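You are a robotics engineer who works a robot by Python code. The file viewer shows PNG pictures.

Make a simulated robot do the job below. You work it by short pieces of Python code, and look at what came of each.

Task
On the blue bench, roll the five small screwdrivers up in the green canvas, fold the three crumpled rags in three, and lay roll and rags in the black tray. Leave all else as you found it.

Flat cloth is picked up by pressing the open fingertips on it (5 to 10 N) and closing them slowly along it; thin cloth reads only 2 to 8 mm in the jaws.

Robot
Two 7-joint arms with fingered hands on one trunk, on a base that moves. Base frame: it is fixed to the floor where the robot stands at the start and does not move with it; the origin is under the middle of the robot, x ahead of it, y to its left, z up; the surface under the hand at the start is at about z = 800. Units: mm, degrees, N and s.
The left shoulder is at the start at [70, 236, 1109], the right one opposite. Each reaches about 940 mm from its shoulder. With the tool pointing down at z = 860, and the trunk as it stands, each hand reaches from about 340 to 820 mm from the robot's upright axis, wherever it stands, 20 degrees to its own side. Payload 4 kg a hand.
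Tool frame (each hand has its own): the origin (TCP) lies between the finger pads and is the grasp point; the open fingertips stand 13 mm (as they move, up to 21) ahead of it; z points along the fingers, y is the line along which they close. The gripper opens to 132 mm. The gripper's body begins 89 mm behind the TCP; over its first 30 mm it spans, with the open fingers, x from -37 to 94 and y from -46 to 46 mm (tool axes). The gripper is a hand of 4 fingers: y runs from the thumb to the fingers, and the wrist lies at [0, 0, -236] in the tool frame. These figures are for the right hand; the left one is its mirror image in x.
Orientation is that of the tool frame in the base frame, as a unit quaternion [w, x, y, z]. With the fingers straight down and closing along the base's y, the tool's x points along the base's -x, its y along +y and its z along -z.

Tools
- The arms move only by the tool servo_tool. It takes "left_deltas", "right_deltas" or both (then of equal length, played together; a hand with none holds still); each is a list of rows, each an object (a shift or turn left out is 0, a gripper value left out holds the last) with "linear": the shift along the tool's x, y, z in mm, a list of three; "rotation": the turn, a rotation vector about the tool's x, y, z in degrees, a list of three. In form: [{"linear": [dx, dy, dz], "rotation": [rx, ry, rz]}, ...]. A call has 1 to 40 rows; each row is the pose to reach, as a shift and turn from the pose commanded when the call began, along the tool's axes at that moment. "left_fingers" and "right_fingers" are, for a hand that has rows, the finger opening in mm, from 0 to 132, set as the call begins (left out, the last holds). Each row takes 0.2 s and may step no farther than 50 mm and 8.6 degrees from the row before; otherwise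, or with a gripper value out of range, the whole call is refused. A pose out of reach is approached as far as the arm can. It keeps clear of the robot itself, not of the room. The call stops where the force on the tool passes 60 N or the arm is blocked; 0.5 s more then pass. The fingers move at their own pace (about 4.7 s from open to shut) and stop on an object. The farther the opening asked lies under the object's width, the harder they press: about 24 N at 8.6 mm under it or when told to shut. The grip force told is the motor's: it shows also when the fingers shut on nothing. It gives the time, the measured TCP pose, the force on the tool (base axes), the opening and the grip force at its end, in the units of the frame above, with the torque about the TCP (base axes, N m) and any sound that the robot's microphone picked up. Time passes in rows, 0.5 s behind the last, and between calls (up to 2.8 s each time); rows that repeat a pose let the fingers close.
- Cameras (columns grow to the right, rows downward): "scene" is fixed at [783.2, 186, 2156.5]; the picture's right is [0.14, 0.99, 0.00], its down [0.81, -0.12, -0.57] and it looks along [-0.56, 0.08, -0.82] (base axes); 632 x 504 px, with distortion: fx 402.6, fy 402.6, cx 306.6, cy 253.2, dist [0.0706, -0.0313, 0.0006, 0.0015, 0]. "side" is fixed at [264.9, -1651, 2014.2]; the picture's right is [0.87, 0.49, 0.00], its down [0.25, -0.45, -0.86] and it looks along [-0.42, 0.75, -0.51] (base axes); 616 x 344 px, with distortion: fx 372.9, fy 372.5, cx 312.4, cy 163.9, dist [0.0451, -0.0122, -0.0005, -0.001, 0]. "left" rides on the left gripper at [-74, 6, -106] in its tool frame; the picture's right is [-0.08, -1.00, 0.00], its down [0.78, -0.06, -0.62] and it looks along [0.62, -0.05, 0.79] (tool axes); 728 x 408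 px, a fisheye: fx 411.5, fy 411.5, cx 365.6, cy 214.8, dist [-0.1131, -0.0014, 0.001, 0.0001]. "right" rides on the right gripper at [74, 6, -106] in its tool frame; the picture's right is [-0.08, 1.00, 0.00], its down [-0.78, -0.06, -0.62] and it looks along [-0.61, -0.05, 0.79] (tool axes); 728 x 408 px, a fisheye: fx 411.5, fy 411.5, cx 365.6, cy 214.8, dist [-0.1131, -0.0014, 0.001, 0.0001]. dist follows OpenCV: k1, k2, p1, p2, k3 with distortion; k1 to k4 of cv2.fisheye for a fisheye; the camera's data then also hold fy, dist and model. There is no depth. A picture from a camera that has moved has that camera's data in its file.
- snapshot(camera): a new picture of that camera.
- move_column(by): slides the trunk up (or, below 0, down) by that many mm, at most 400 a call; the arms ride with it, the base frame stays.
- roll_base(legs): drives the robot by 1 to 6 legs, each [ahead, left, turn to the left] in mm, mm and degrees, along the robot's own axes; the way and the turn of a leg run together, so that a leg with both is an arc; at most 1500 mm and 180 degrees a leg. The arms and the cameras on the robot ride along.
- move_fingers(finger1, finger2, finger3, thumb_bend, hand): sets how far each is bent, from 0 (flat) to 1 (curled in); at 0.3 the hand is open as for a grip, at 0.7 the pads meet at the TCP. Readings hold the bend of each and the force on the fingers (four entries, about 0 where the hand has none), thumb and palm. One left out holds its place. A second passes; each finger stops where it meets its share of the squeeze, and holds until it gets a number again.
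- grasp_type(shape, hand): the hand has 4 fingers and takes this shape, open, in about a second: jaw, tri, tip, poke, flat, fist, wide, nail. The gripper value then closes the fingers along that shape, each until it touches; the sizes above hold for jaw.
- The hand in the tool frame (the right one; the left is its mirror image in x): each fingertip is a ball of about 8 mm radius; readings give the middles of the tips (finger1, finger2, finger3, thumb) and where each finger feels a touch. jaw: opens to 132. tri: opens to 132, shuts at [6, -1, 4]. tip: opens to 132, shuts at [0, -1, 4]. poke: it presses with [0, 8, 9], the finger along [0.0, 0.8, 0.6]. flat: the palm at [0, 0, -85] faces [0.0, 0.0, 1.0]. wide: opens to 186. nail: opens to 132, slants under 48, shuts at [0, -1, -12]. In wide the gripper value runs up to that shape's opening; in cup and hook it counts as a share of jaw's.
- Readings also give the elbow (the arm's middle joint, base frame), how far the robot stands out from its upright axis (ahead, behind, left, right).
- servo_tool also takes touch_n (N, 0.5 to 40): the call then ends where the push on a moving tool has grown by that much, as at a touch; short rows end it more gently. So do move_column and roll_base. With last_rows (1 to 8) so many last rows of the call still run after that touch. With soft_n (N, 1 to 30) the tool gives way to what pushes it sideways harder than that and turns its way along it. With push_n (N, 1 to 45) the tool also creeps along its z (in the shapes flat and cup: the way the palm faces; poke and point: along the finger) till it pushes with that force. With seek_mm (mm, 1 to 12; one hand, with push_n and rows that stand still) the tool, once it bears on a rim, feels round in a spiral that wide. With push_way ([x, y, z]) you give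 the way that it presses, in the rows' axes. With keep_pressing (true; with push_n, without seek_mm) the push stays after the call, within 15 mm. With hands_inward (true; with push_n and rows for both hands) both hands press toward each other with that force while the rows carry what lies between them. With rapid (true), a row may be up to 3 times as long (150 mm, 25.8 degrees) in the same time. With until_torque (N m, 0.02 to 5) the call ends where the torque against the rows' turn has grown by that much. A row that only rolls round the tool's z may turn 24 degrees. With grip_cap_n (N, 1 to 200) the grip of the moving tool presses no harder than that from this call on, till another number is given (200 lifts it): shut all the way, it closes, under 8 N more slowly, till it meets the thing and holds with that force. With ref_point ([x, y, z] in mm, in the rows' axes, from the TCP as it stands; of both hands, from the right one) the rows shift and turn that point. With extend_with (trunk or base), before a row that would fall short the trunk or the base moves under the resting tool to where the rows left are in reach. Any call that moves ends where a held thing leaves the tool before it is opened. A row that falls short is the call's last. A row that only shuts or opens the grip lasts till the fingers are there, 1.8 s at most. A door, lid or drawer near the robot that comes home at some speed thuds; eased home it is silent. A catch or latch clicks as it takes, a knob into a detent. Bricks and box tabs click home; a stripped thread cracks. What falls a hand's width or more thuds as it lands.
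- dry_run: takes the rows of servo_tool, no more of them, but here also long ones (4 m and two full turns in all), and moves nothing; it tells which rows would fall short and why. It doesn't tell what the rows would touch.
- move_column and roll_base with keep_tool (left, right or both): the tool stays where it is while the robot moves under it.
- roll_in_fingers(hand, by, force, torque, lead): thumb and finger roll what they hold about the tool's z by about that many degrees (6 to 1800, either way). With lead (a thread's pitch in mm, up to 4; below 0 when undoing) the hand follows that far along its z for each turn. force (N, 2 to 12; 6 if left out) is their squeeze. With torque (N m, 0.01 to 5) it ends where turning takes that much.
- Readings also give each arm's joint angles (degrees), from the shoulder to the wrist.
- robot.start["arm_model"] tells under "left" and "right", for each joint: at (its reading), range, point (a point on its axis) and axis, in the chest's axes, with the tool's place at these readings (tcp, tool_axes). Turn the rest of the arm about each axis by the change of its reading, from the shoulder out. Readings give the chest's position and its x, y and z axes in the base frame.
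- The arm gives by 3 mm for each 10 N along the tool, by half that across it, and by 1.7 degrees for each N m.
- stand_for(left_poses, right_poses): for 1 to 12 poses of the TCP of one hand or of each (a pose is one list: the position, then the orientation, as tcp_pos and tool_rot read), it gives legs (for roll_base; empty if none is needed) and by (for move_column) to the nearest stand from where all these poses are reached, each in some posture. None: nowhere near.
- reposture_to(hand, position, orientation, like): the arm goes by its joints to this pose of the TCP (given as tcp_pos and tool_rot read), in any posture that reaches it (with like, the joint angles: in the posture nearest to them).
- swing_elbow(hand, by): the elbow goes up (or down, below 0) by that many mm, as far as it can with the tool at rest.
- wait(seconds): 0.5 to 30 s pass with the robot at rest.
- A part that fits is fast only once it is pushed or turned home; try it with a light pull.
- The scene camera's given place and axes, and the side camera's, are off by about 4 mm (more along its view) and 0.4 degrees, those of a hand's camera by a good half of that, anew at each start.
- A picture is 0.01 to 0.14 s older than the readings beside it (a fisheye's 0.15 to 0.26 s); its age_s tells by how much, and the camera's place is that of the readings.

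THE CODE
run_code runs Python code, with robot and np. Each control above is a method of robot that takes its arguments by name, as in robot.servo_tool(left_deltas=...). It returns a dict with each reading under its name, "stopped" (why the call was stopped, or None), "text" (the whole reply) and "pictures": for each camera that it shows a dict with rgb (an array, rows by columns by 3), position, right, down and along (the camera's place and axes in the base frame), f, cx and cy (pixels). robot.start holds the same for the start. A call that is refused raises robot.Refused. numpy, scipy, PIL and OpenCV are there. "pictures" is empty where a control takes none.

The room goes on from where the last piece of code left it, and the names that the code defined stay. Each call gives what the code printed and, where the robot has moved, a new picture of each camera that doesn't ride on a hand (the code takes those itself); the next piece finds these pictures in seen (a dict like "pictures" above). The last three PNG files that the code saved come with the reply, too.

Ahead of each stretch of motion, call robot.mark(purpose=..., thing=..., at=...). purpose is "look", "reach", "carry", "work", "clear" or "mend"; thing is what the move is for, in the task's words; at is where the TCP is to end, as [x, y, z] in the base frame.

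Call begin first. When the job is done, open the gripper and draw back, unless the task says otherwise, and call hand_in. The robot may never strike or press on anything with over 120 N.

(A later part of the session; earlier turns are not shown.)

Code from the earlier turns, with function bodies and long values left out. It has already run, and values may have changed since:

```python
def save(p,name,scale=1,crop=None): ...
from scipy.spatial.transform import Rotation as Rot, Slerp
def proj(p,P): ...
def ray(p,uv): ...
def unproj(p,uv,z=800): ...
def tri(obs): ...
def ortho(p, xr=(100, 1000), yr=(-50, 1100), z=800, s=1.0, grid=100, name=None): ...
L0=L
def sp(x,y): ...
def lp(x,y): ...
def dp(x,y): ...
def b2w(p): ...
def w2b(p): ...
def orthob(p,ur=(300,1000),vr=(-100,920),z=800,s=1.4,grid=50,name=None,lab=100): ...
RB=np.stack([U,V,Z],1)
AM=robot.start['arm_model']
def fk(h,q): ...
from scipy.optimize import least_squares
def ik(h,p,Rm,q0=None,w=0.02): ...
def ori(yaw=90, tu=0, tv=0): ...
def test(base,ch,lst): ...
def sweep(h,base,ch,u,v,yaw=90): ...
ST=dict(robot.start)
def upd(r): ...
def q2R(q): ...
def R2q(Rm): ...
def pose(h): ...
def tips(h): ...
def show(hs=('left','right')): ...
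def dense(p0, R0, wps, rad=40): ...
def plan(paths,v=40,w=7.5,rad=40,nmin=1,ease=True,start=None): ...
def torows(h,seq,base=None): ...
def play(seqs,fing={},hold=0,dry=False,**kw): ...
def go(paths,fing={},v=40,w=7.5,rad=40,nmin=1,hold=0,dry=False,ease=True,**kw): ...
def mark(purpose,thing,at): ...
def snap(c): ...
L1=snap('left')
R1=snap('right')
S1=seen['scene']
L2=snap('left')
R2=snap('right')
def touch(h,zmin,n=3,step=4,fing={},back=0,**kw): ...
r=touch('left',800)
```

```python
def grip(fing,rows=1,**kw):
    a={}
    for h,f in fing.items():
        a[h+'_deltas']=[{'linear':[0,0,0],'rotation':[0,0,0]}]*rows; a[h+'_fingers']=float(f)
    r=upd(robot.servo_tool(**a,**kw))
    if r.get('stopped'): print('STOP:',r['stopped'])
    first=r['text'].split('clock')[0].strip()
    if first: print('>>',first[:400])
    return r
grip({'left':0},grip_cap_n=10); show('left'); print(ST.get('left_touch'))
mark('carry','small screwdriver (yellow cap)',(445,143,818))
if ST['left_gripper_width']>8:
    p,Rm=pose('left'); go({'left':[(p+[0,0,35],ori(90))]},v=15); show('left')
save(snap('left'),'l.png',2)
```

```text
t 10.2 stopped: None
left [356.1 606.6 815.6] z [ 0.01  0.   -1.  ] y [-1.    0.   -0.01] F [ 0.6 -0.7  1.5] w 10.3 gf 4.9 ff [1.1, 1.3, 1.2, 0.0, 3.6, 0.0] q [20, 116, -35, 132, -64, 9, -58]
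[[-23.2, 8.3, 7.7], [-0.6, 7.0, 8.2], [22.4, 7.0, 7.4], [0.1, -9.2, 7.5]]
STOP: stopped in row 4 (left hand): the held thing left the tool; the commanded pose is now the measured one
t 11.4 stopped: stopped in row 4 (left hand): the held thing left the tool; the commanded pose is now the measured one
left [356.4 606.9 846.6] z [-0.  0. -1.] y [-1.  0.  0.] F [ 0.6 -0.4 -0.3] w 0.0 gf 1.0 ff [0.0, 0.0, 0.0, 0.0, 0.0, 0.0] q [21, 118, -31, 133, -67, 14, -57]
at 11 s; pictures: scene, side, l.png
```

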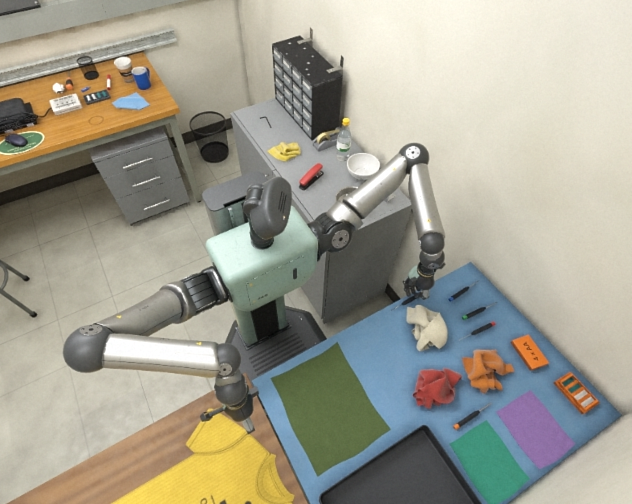

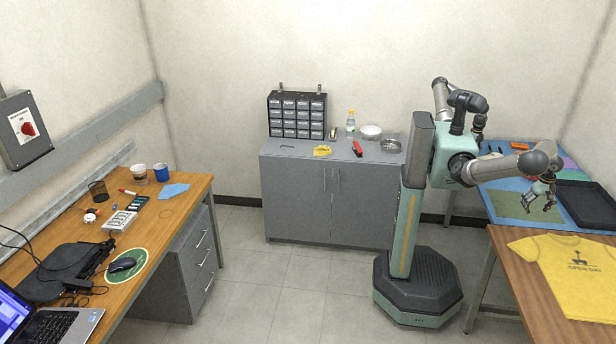

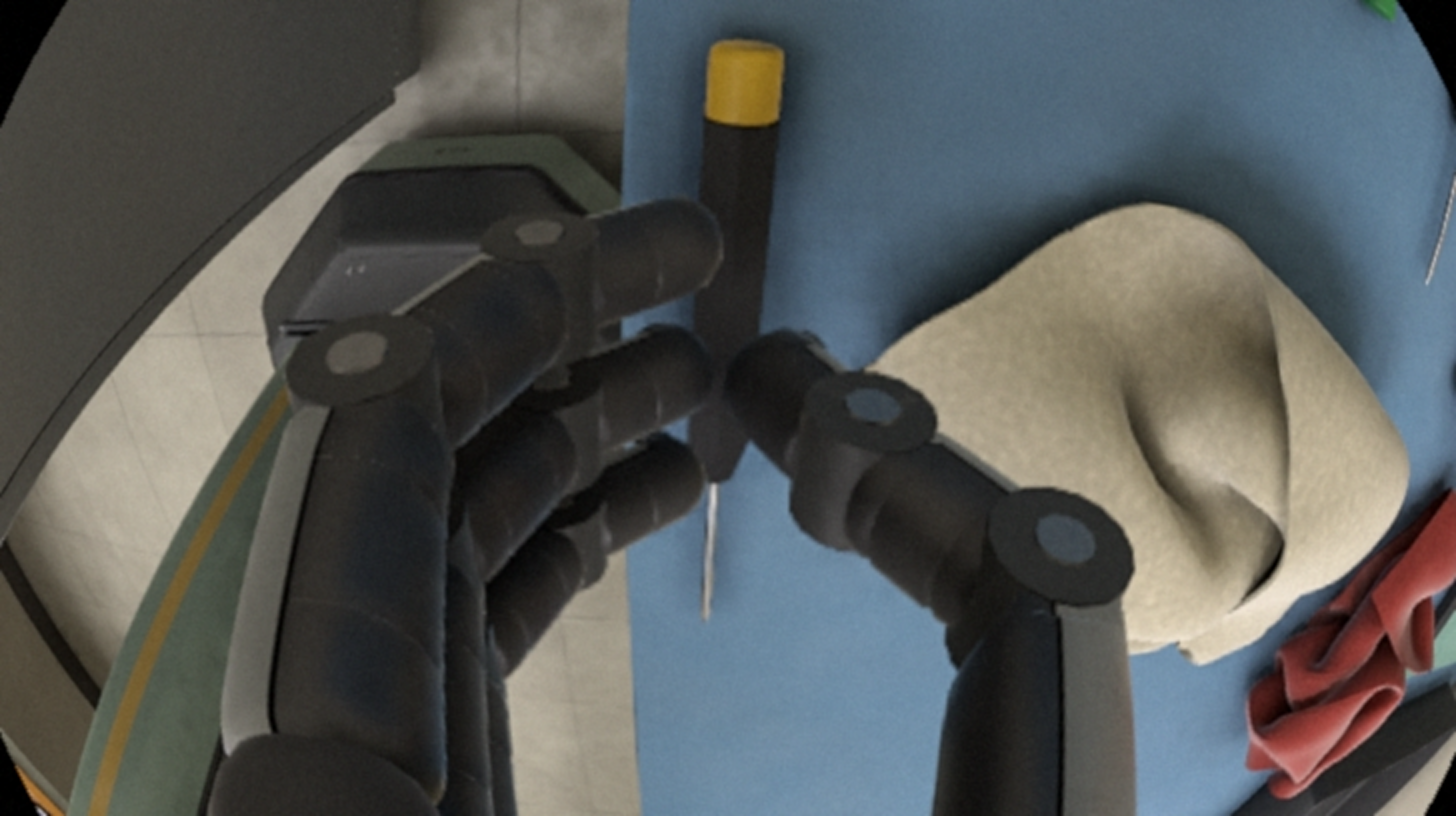

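```python
mark('mend','small screwdriver (yellow cap)',(356,603,805))
go({'left':[((356,604,880),ori(90))]})
r=upd(robot.grasp_type(shape='nail',hand='left')); show('left'); print(ST['left_fingertips'],ST['left_bend'])
```

```text
t 13.1 stopped: None
left [356.2 603.5 880. ] z [-0.  0. -1.] y [-1.  0.  0.] F [ 0.7 -0.2  0.4] w 131.1 gf 0.1 ff [0.1, 0.1, 0.0, 0.0, 0.0, 0.0] q [23, 121, -27, 133, -69, 20, -57]
[[-22.8, 94.2, -5.9], [0.9, 70.8, 6.4], [22.2, 95.7, -6.3], [0.1, -67.7, 7.5]] [0.1, 0.31, 0.07, 0.32]
at 13 s; pictures: scene, side
```

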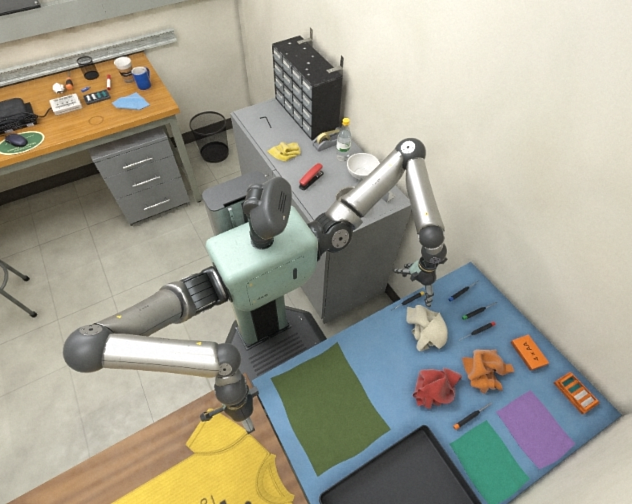

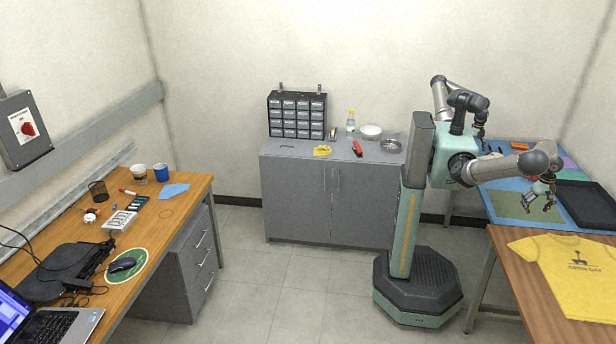

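```python
go({'left':[((356,600,845),ori(90))]},fing={'left':24},nmin=17); show('left'); print(ST['left_fingertips'],ST['left_bend'])
L3=snap('left'); save(L3,'l.png',2)
```

```text
t 16.8 stopped: None
left [355.6 599.9 844.9] z [ 0. -0. -1.] y [-1.  0. -0.] F [ 0.4 -0.1  0.5] w 25.5 gf 0.0 ff [0.0, 0.0, 0.0, 0.0, 0.0, 0.1] q [22, 118, -31, 134, -67, 14, -56]
[[-23.8, 100.6, -11.4], [-0.5, 20.4, -10.7], [23.0, 101.9, -11.2], [0.6, -21.8, -11.9]] [0.02, 0.68, 0.01, 0.51]
at 17 s; pictures: scene, side, l.png
```

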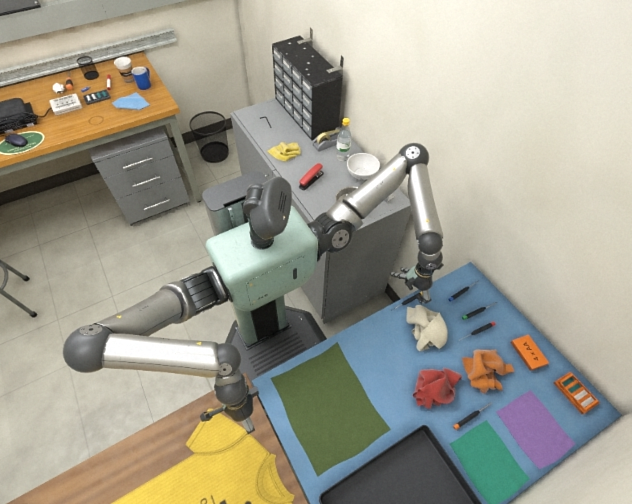

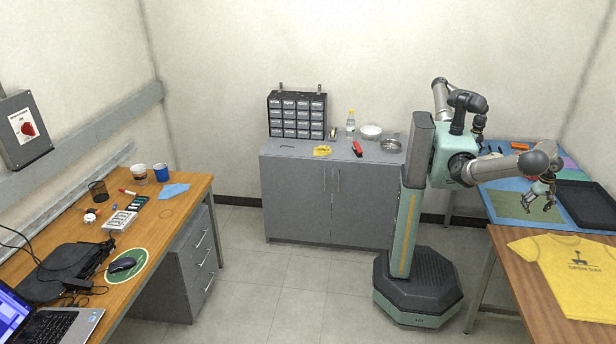

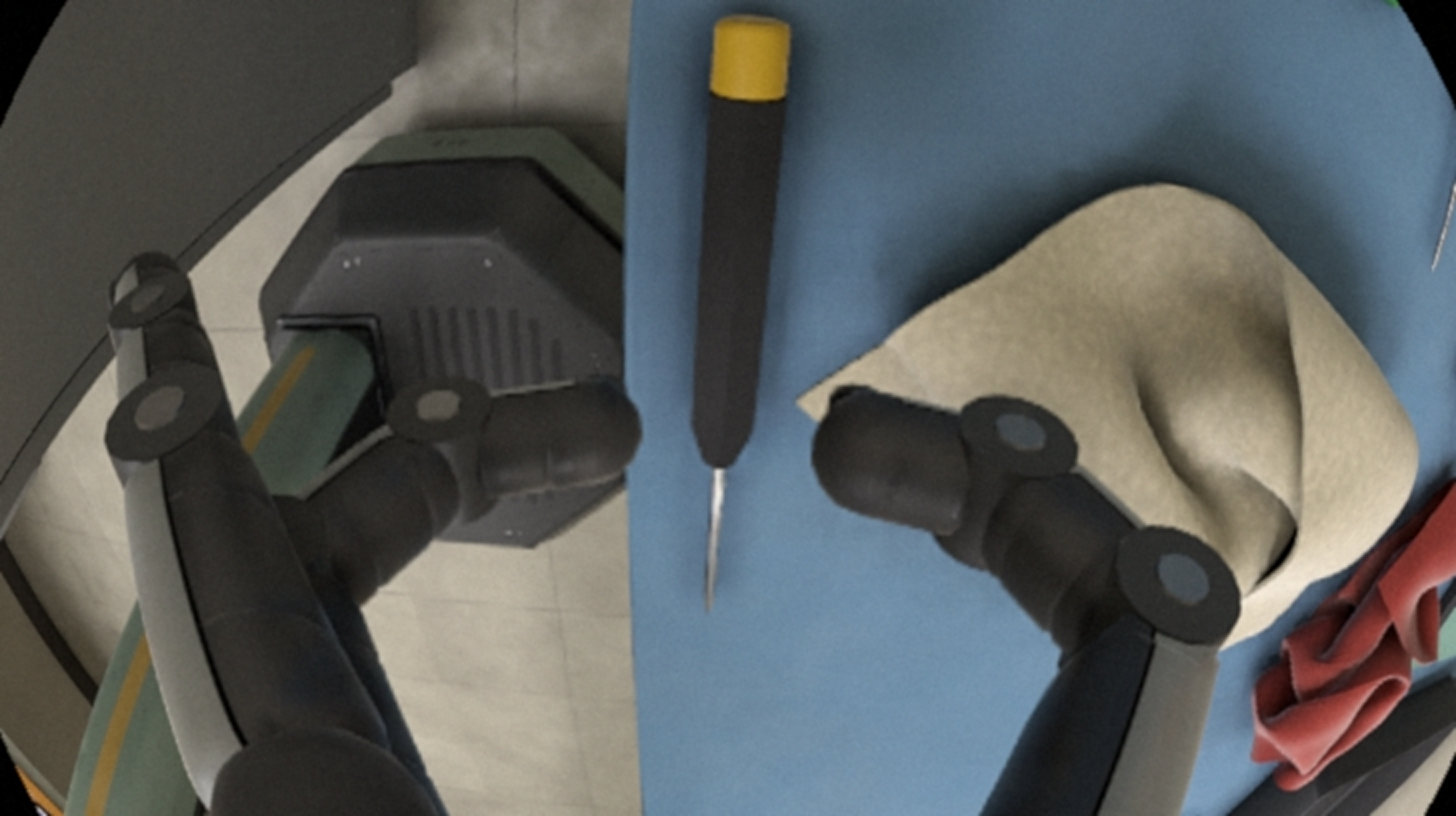

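```python
go({'left':[((356.5,601,807),ori(90))]},fing={'left':22})
r=touch('left',790,step=3); show('left'); print(tips('left').round(1)); print(ST.get('left_touch'))
save(snap('left'),'l.png',2)
```

```text
STOP: stopped in row 5 (left hand): the force on the tool changed by as much as was asked; the commanded pose now lies on the row's line, as far along as the tool got
t 18.9 stopped: stopped in row 5 (left hand): the force on the tool changed by as much as was asked; the commanded pose now lies on the row's line, as far along as the tool got
left [357.  600.9 797.4] z [ 0. -0. -1.] y [-1.  0. -0.] F [-0.  -0.3  1.7] w 22.4 gf 0.1 ff [0.1, 1.1, 0.1, 0.0, 0.2, 0.0] q [18, 113, -35, 132, -64, 6, -57]
[[254.7 624.1 809.6]
 [337.9 600.9 808. ]
 [255.2 577.5 809.5]
 [378.2 601.2 810.9]]
[None, [-2.5, 17.0, -3.1], None, None]
at 19 s; pictures: scene, side, l.png
```

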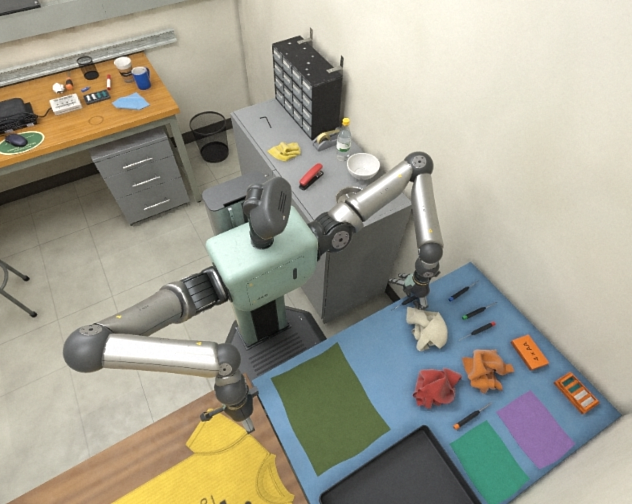

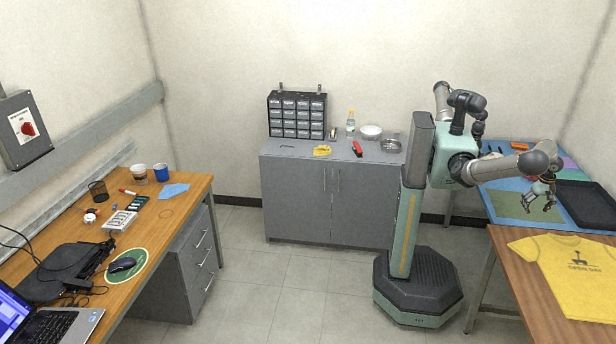

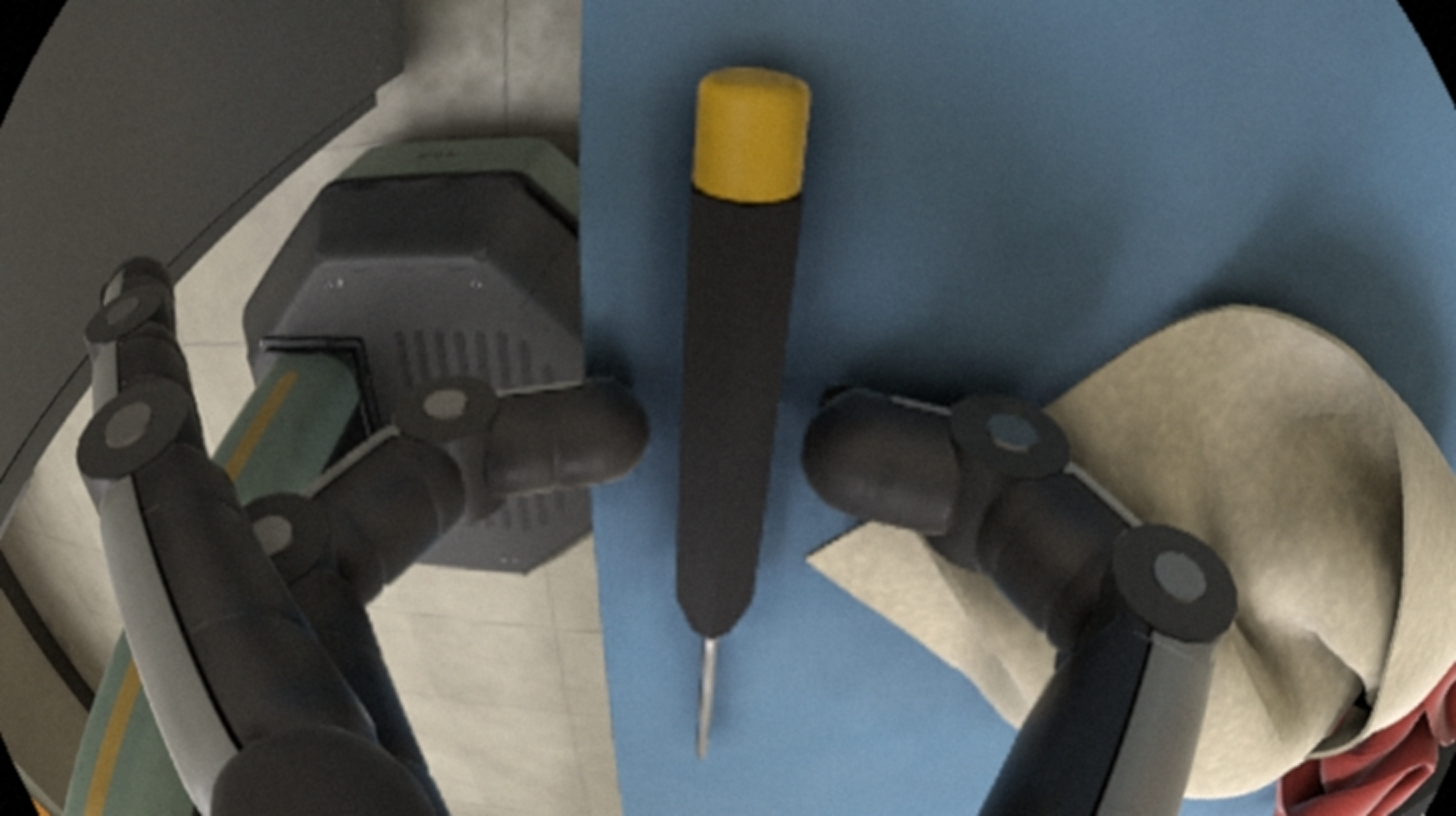

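```python
show('left')
if ST['left_gripper_width']>18:
    mark('reach','small screwdriver (yellow cap)',(357,601,797))
    grip({'left':0},rows=5,grip_cap_n=5,push_n=3); show('left'); print(ST.get('left_touch'),tips('left').round(1))
save(snap('left'),'l.png',2)
```

```text
t 18.9 stopped: stopped in row 5 (left hand): the force on the tool changed by as much as was asked; the commanded pose now lies on the row's line, as far along as the tool got
left [357.  600.9 797.4] z [ 0. -0. -1.] y [-1.  0. -0.] F [-0.  -0.3  1.7] w 22.4 gf 0.1 ff [0.1, 1.1, 0.1, 0.0, 0.2, 0.0] q [18, 113, -35, 132, -64, 6, -57]
t 21.0 stopped: None
left [356.8 601.  796.8] z [ 0. -0. -1.] y [-1.  0. -0.] F [ 0.6 -0.1  2.7] w 12.2 gf 5.4 ff [0.0, 4.7, 0.0, 0.1, 4.9, 0.0] q [18, 113, -35, 132, -64, 6, -57]
[None, [0.3, 7.5, -10.4], None, [0.0, -10.2, -9.1]] [[270.5 624.1 796.6]
 [343.8 601.4 808. ]
 [270.8 578.3 796.5]
 [372.8 601.9 810.1]]
at 21 s; pictures: scene, side, l.png
```

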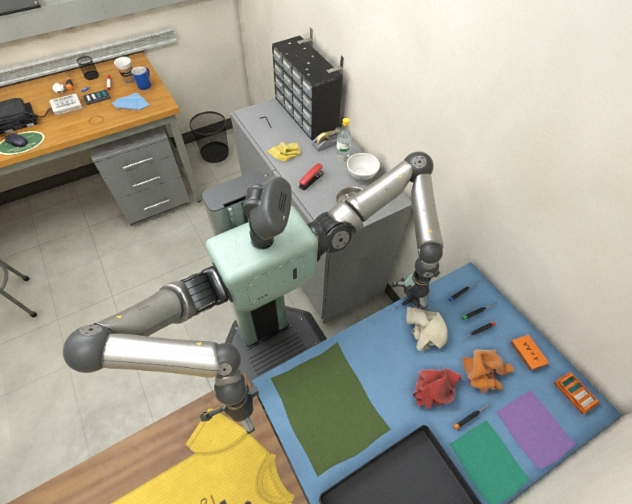

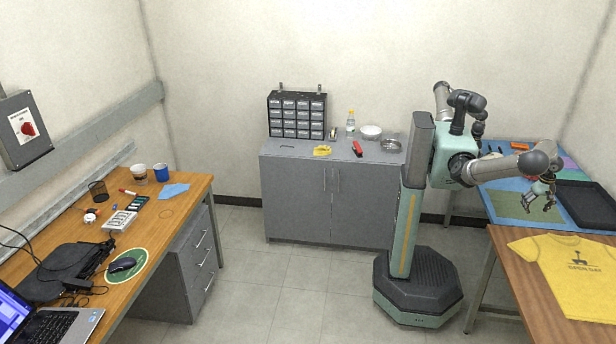

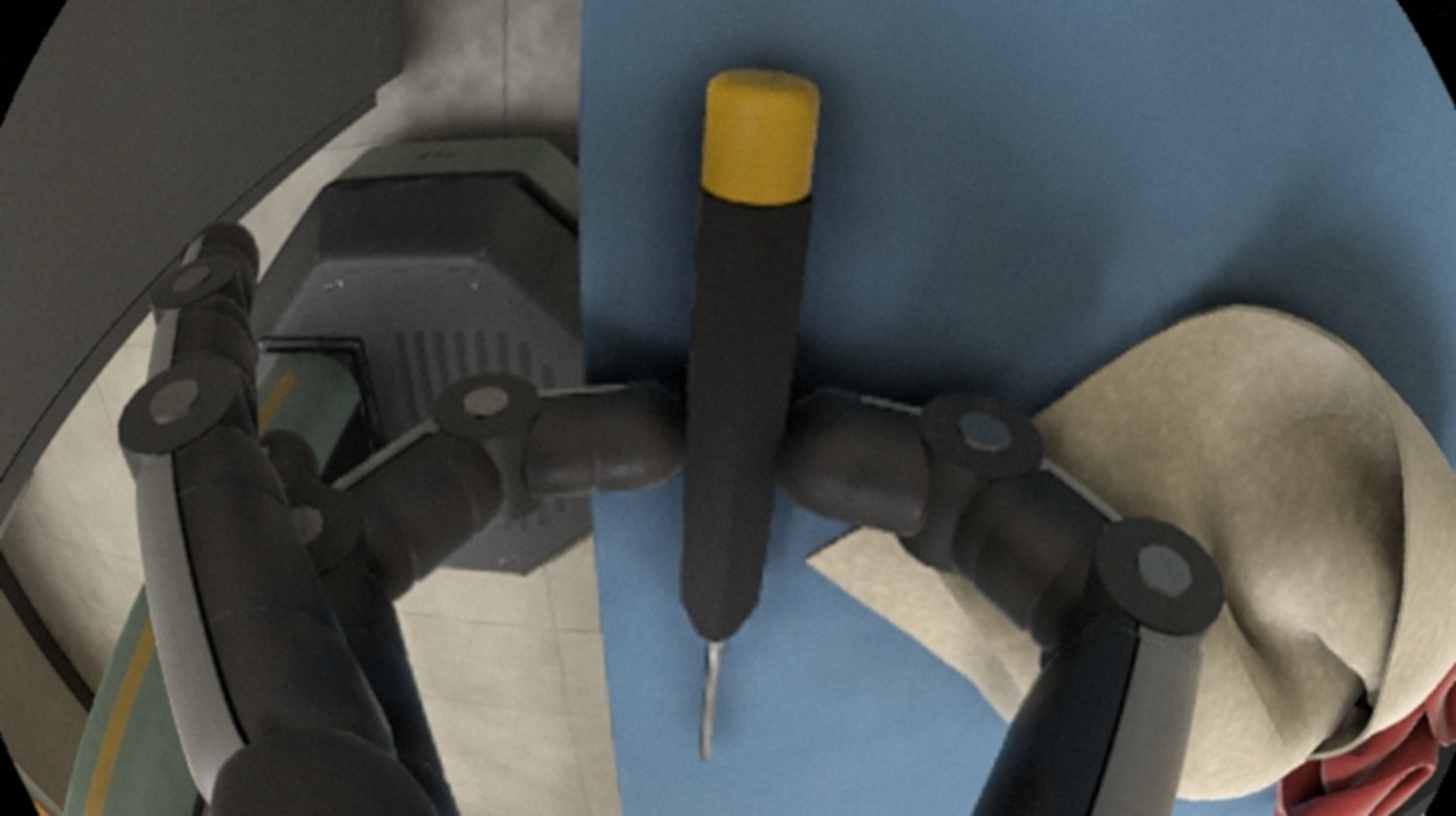

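```python
mark('carry','small screwdriver (yellow cap)',(450,143,800))
p,Rm=pose('left'); go({'left':[(p+[0,0,32],ori(90))]},v=8,ease=False); show('left'); print(ST.get('left_touch'),ST['left_fingertips'],ST['left_bend'])
save(snap('left'),'l.png',2)
```

```text
t 22.4 stopped: None
left [356.9 600.8 828.4] z [ 0. -0. -1.] y [-1.  0. -0.] F [ 0.5 -0.1 -0.1] w 11.4 gf 5.6 ff [0.0, 3.2, 0.0, 0.0, 3.0, 0.0] q [21, 116, -33, 133, -66, 11, -56]
[None, [-0.2, 5.7, -11.2], None, [0.8, -9.1, -10.5]] [[-23.4, 82.5, 0.9], [0.5, 12.3, -11.4], [22.4, 82.2, 1.9], [-0.8, -16.0, -13.3]] [0.22, 0.73, 0.22, 0.56]
at 22 s; pictures: scene, side, l.png
```

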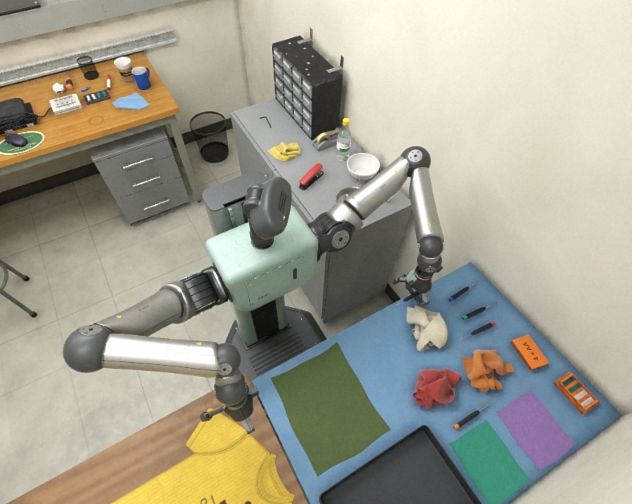

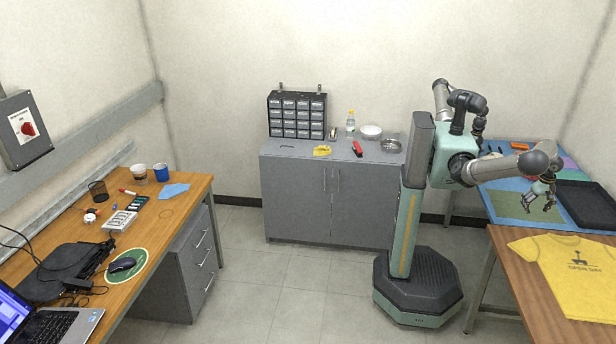

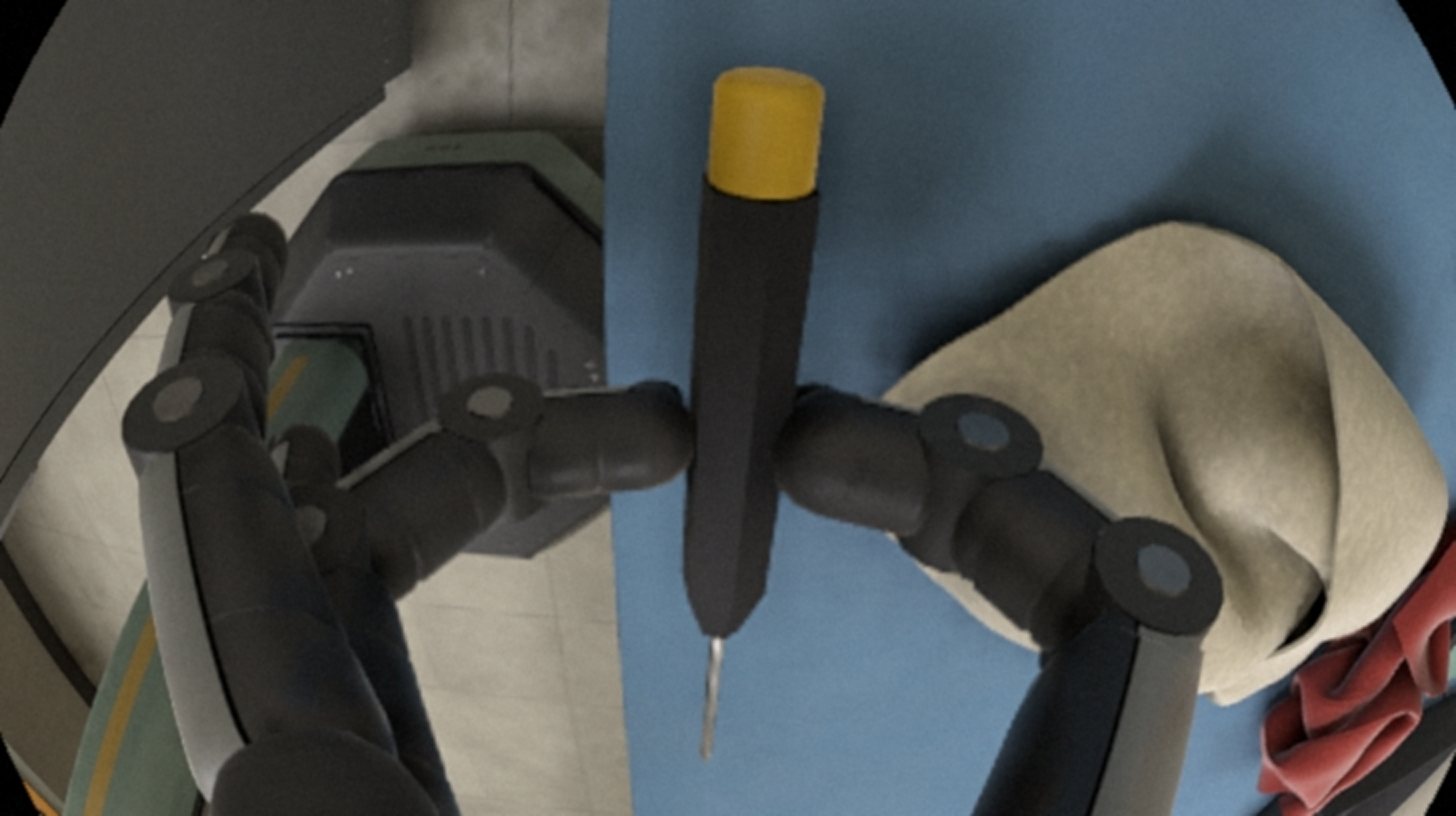

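```python
def toolcam(h):
    if h=='left': return dict(L0,position=np.array([-74,6,-106.]),right=np.array([-0.08,-1,0]),down=np.array([0.78,-0.06,-0.62]),along=np.array([0.62,-0.05,0.79]))
def cam_in_tool(p,h):
    P=np.array(ST[h+'_tcp_pos']);Rm=q2R(ST[h+'_tool_rot'])
    return dict(p,position=Rm.T@(p['position']-P),right=Rm.T@p['right'],down=Rm.T@p['down'],along=Rm.T@p['along'])
LT=cam_in_tool(snap('left'),'left'); RT=cam_in_tool(snap('right'),'right')
def onx(c,uv,x):
    d=ray(c,uv); return c['position']+d*(x-c['position'][0])/d[0]
for n,xy,x in [('nail thumb d',(1012,432),-11),('nail thumb m',(1178,575),-12),('nail f d',(445,403),-10),('nail f m',(272,533),-11),('jaw25 thumb d',(946,412),-11),('jaw25 thumb m',(1122,553),-12),('jaw25 f1 d',(468,236),-33),('jaw25 f1 m',(297,360),-34)]:
    print(n,onx(LT,lp(*xy),x).round(1))
go({'left':[((365,560,870),ori(90)),((445,230,865),ori(90)),((458,138,840),ori(90))]},v=38,rad=80); show('left'); print(ST['left_fingertips'],ST['left_bend'])
L4=snap('left'); save(L4,'l.png',2)
orthob(L4,ur=(320,720),vr=(-80,300),z=801,s=2.5,name='o2.png',grid=25);
```

```text
nail thumb d [-11.  -36.9 -22.4]
nail thumb m [-12.  -52.8 -50.1]
nail f d [-10.   39.2 -22.3]
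nail f m [-11.   54.2 -50. ]
jaw25 thumb d [-11.  -27.9 -18.9]
jaw25 thumb m [-12.  -45.4 -46.2]
jaw25 f1 d [-33.   34.6 -19.3]
jaw25 f1 m [-34.   44.3 -48.4]
t 25.1 stopped: None
left [440.5 249.9 863.6] z [-0.  0. -1.] y [-1.  0.  0.] F [ 0.1 -0.  -0.1] w 11.4 gf 4.8 ff [0.0, 3.2, 0.0, 0.0, 3.0, 0.0] q [-66, 147, 78, 132, -78, 15, 8]
[[-23.4, 82.5, 0.9], [0.5, 12.3, -11.4], [22.4, 82.2, 1.9], [-0.8, -16.0, -13.3]] [0.22, 0.73, 0.22, 0.56]
at 25 s; pictures: scene, side, l.png, o2.png
```

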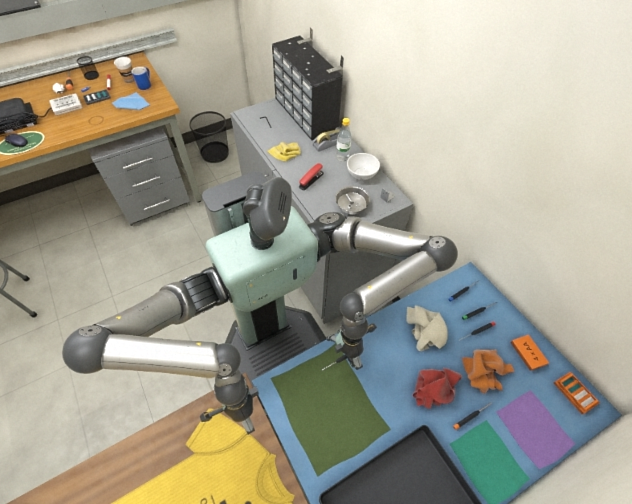

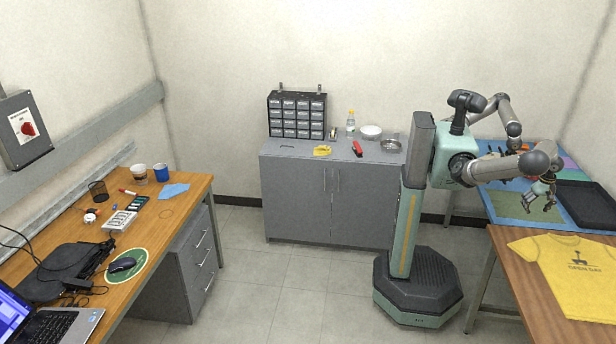

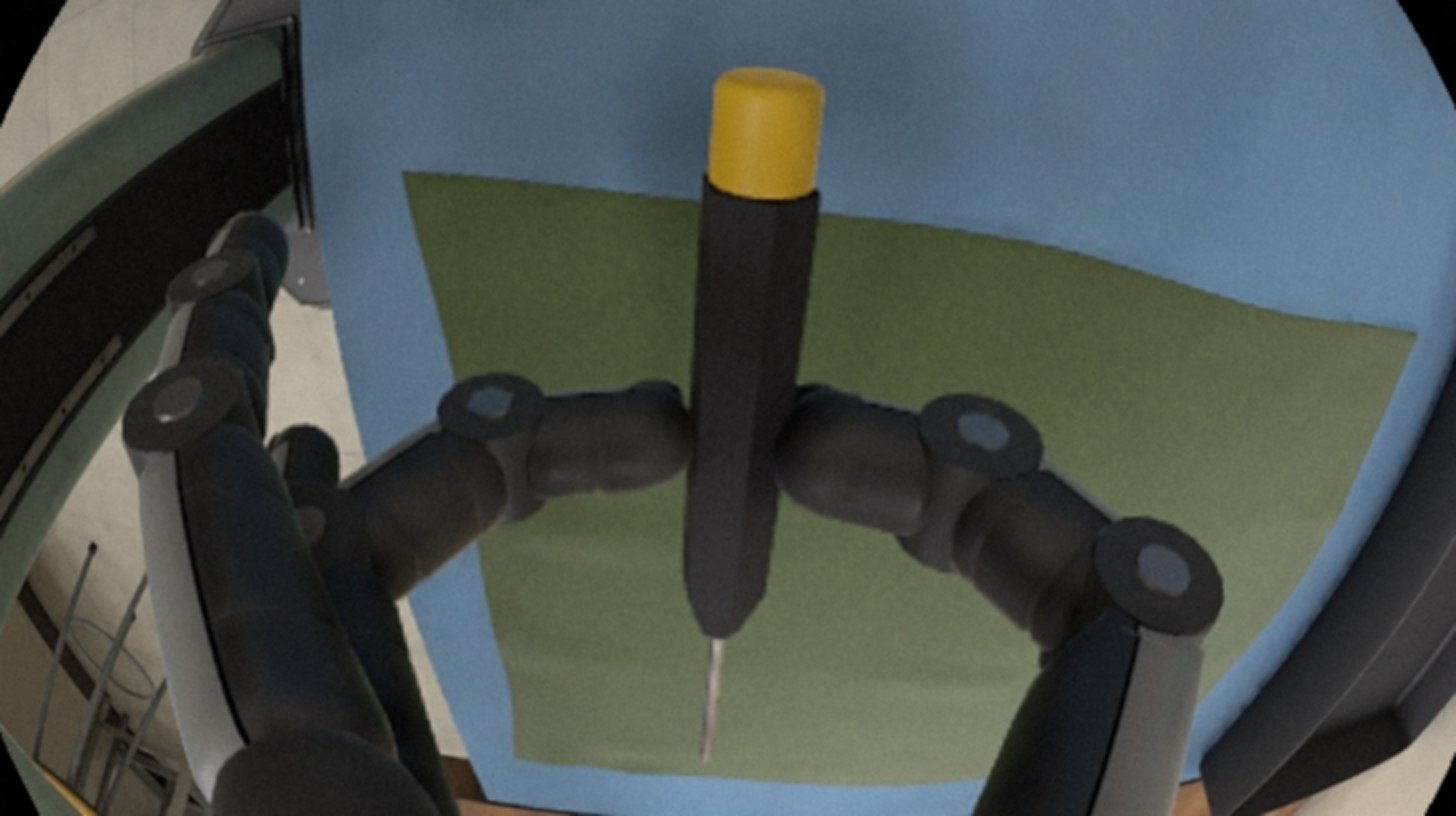

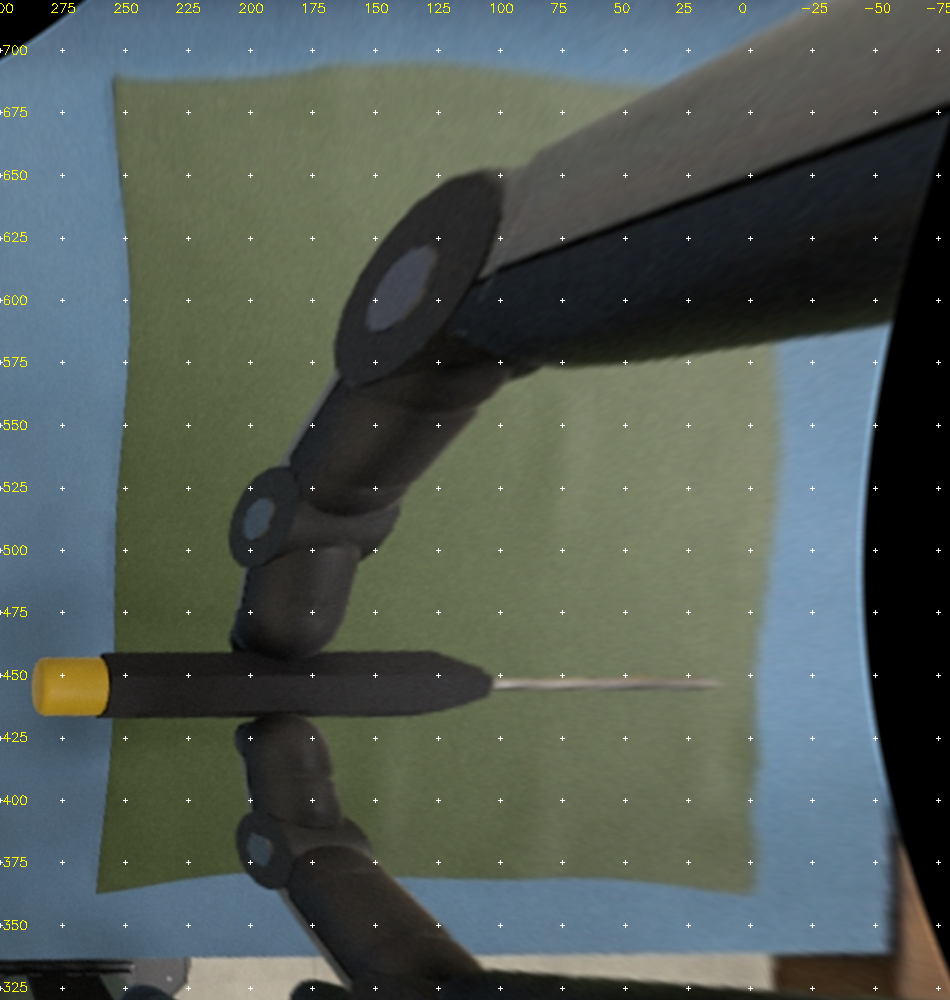

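```python
def chest():
    return w2b(ST['chest position']), RB.T@np.array(ST['chest axes']).T
def fkb(h,q):
    c,Rc=chest(); p,Rm,pts=fk(h,q); return Rc@p+c,Rc@Rm,[Rc@x+c for x in pts]
def ikb(h,p,Rm,q0):
    c,Rc=chest(); return ik(h,Rc.T@(np.array(p)-c),Rc.T@Rm,q0)
print(chest()[0])
qa=np.array(ST['left_joint angles'])
for tgt in [(458,138,900),(458,138,950),(450,250,950)]:
    qb,e=ikb('left',tgt,ori(90),[115,20,-111,119,-66,4,18]); print(tgt,qb.round(),e)
    for s in np.linspace(0,1,9):
        p,Rm,pts=fkb('left',qa+(qb-qa)*s); print('  ',p.round(),Rm[:,2].round(2),pts[3].round())
r=go({'left':[((458,138,900),ori(90))]},dry=True)
```

```text
[  61.00899159  130.4671719  1108.9       ]
(458, 138, 900) [ 127.   12. -110.  118.  -62.   26.   16.] 0.0004582567713501826
   [438. 248. 865.] [-0.  0. -1.] [ 413.  528. 1227.]
   [493. 397. 913.] [ 0.12  0.07 -0.99] [ 305.  613. 1278.]
   [489. 484. 932.] [ 0.19 -0.07 -0.98] [ 200.  677. 1247.]
   [487. 477. 914.] [ 0.25 -0.34 -0.91] [ 154.  709. 1157.]
   [506. 383. 907.] [ 0.22 -0.62 -0.75] [ 190.  704. 1064.]
   [507. 247. 932.] [ 0.05 -0.77 -0.63] [ 285.  664. 1028.]
   [466. 131. 952.] [-0.17 -0.71 -0.68] [ 387.  595. 1073.]
   [427.  87. 929.] [-0.22 -0.43 -0.88] [ 438.  506. 1183.]
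   [458. 138. 900.] [-0.  0. -1.] [ 410.  410. 1309.]
(458, 138, 950) [ 133.   13. -108.  117.  -63.   34.   15.] 0.00908767227258109
   [438. 248. 865.] [-0.  0. -1.] [ 413.  528. 1227.]
   [493. 396. 919.] [ 0.12  0.06 -0.99] [ 303.  612. 1281.]
   [490. 481. 944.] [ 0.19 -0.08 -0.98] [ 197.  676. 1250.]
   [490. 473. 934.] [ 0.26 -0.36 -0.89] [ 152.  708. 1160.]
   [509. 383. 935.] [ 0.23 -0.65 -0.73] [ 190.  705. 1071.]
   [509. 252. 968.] [ 0.04 -0.79 -0.61] [ 287.  666. 1041.]
   [468. 139. 992.] [-0.18 -0.72 -0.67] [ 385.  599. 1094.]
   [430.  94. 973.] [-0.22 -0.43 -0.88] [ 427.  511. 1211.]
   [458. 138. 950.] [-0.  0. -1.] [ 386.  416. 1338.]
(450, 250, 950) [ 138.   31. -114.  129.  -66.   32.    6.] 0.00012976534659187106
   [438. 248. 865.] [-0.  0. -1.] [ 413.  528. 1227.]
   [486. 397. 917.] [ 0.11  0.11 -0.99] [ 308.  603. 1289.]
   [475. 485. 943.] [ 0.17  0.01 -0.99] [ 201.  663. 1273.]
   [464. 488. 933.] [ 0.22 -0.23 -0.95] [ 144.  701. 1198.]
   [473. 416. 924.] [ 0.21 -0.51 -0.84] [ 161.  711. 1115.]
   [475. 308. 940.] [ 0.08 -0.67 -0.74] [ 238.  693. 1076.]
   [452. 220. 957.] [-0.09 -0.63 -0.77] [ 327.  651. 1111.]
   [430. 195. 950.] [-0.13 -0.38 -0.91] [ 374.  590. 1210.]
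   [450. 250. 950.] [-0.  0. -1.] [ 348.  518. 1332.]
left hand would fall short: row 1, 2, 3, 4, 5 (row 1: joint 1, 2 at its end (1 is at the shoulder); short by 14.0 mm and 0.0 degrees; another posture of the arm reaches the last pose; with extend_with the robot looks for a place from which the rows are in reach)
left fingertips at the last pose, as now bent (base frame): [[291.0, 286.0, 899.0], [366.0, 291.0, 912.0], [309.0, 244.0, 898.0], [392.0, 301.0, 913.0]]
at 25 s; pictures: scene, side
```

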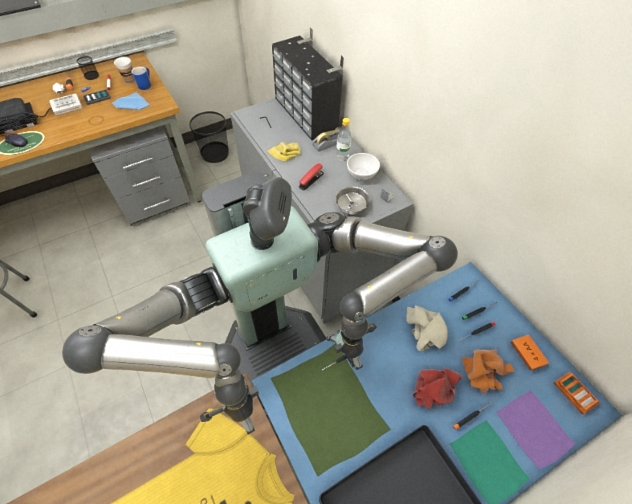

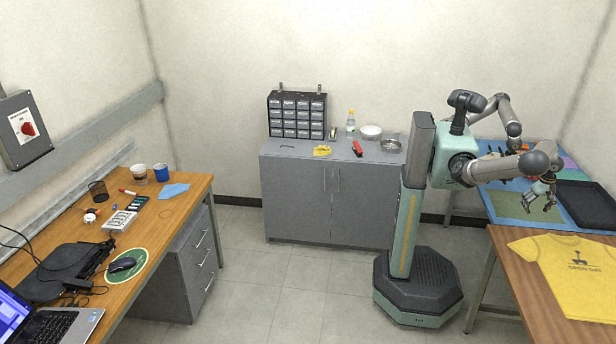

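```python
mark('carry','small screwdriver (yellow cap)',(458,138,900))
go({'left':[((441,262,915),ori(90))]}); show('left')
try:
    r=upd(robot.reposture_to(hand='left',position=[float(x) for x in b2w((458,138,900))],orientation=[float(x) for x in R2q(RB@ori(90))],like=[127,12,-110,118,-62,26,16]))
    print(r['text'][:300])
except robot.Refused as e: print('refused',e)
show('left'); save(snap('left'),'l.png',2)
```

```text
t 26.1 stopped: None
left [440.5 261.7 914.8] z [ 0. -0. -1.] y [-1.  0. -0.] F [-0.2 -0.2  0.3] w 11.4 gf 4.9 ff [0.1, 3.3, 0.0, 0.0, 3.1, 0.1] q [-51, 145, 71, 133, -71, 26, 7]
refused it found no way there; nothing moved
t 26.1 stopped: None
left [440.5 261.7 914.8] z [ 0. -0. -1.] y [-1.  0. -0.] F [-0.2 -0.2  0.3] w 11.4 gf 4.9 ff [0.1, 3.3, 0.0, 0.0, 3.1, 0.1] q [-51, 145, 71, 133, -71, 26, 7]
at 26 s; pictures: scene, side, l.png
```

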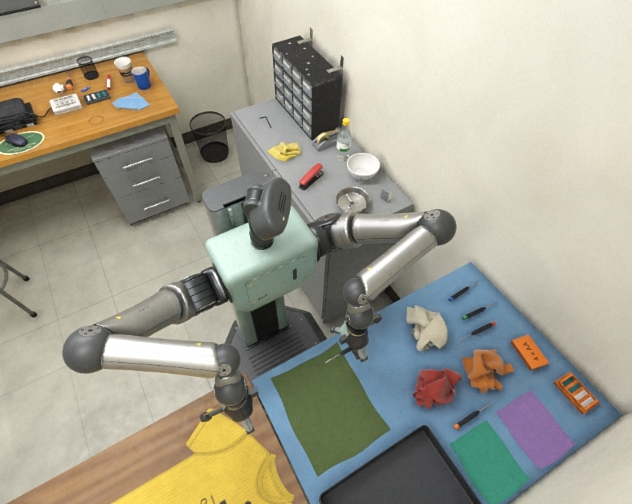

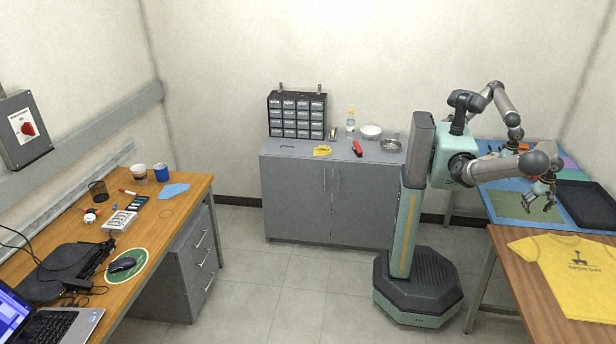

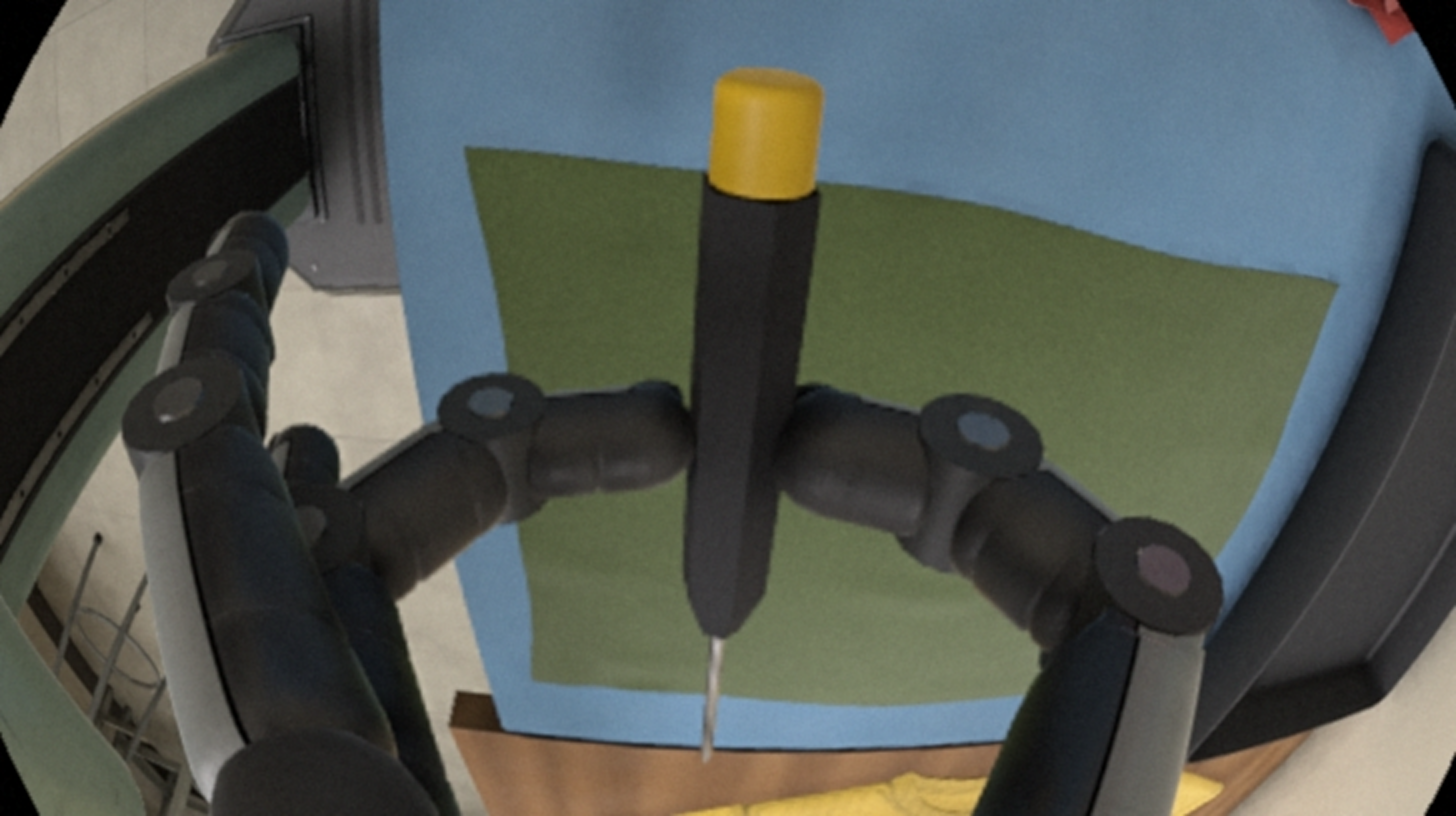

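```python
def ik_j1(h,p,Rm,q0,j1):
    c,Rc=chest(); pp=Rc.T@(np.array(p)-c); RR=Rc.T@Rm; rg=np.array(AM[h]['range'])
    def f(x):
        q=np.r_[j1,x]; a,b,_=fk(h,q); return np.r_[a-pp,300*Rot.from_matrix(b@RR.T).as_rotvec()]
    s=least_squares(f,np.clip(q0[1:],rg[1:,0]+1,rg[1:,1]-1),bounds=(rg[1:,0]+.5,rg[1:,1]-.5),max_nfev=50)
    return np.r_[j1,s.x],np.linalg.norm(s.fun)
qa=np.array(ST['left_joint angles']); pa=fkb('left',qa)[0]; res=[]
for tgt in [(458,138,900),(480,200,915),(480,260,915),(480,320,915),(480,380,915),(520,260,930)]:
    for j1 in (100,115,130,145):
        qb,e=ik_j1('left',tgt,ori(90),np.array([115,20,-111,119,-66,4,18.]),j1)
        if e>1: continue
        P=np.array([fkb('left',qa+(qb-qa)*s)[0] for s in np.linspace(0,1,21)]); d=np.array(tgt)-pa
        t=np.clip((P-pa)@d/(d@d),0,1); dev=np.linalg.norm(P-pa-t[:,None]*d,axis=1).max()
        print(tgt,qb.round(),round(dev),round(P[:,2].min()))
```

```text
(458, 138, 900) [115.  15. -97. 117. -78.  21.  12.] 227 900
(458, 138, 900) [ 130.   11. -113.  119.  -58.   28.   17.] 208 900
(458, 138, 900) [ 145.    3. -130.  120.  -34.   32.   24.] 189 900
(480, 200, 915) [115.  25. -96. 118. -83.  22.   4.] 236 915
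(480, 200, 915) [ 130.   22. -114.  120.  -64.   28.    7.] 218 915
(480, 200, 915) [ 145.   13. -132.  122.  -41.   33.   13.] 196 909
(480, 260, 915) [ 130.   32. -115.  124.  -69.   26.    0.] 225 911
(480, 260, 915) [ 145.   23. -134.  126.  -47.   31.    5.] 200 906
(480, 320, 915) [ 130.   42. -116.  127.  -74.   25.   -8.] 183 907
(480, 320, 915) [ 145.   34. -136.  128.  -56.   29.   -5.] 161 903
(480, 380, 915) [ 130.   51. -116.  127.  -81.   23.  -19.] 150 898
(480, 380, 915) [ 145.   44. -136.  128.  -65.   27.  -16.] 129 897
(520, 260, 930) [ 130.   29. -116.  116.  -70.   29.   -7.] 232 916
(520, 260, 930) [ 145.   20. -137.  118.  -47.   35.   -0.] 202 914
at 26 s; pictures: none, as the robot has not moved
```

```python
for tgt,like in [((458,138,900),[145,3,-130,120,-34,32,24]),((480,320,915),[145,34,-136,128,-56,29,-5]),((480,380,915),[145,44,-136,128,-65,27,-16])]:
    try:
        mark('carry','small screwdriver (yellow cap)',tgt)
        r=upd(robot.reposture_to(hand='left',position=[float(x) for x in b2w(tgt)],orientation=[float(x) for x in R2q(RB@ori(90))],like=like))
        print(tgt,r['text'][:200]); break
    except robot.Refused as e: print('refused',e)
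show('left'); L4=snap('left'); save(L4,'l.png',2); print(ST['left_fingertips'])
```

```text
refused it found no way there; nothing moved
refused it found no way there; nothing moved
refused it found no way there; nothing moved
t 26.1 stopped: None
left [440.5 261.7 914.8] z [ 0. -0. -1.] y [-1.  0. -0.] F [-0.2 -0.2  0.3] w 11.4 gf 4.9 ff [0.1, 3.3, 0.0, 0.0, 3.1, 0.1] q [-51, 145, 71, 133, -71, 26, 7]
[[-23.4, 82.5, 0.9], [0.5, 12.3, -11.4], [22.4, 82.2, 1.9], [-0.8, -16.0, -13.3]]
at 26 s; pictures: scene, side, l.png
```

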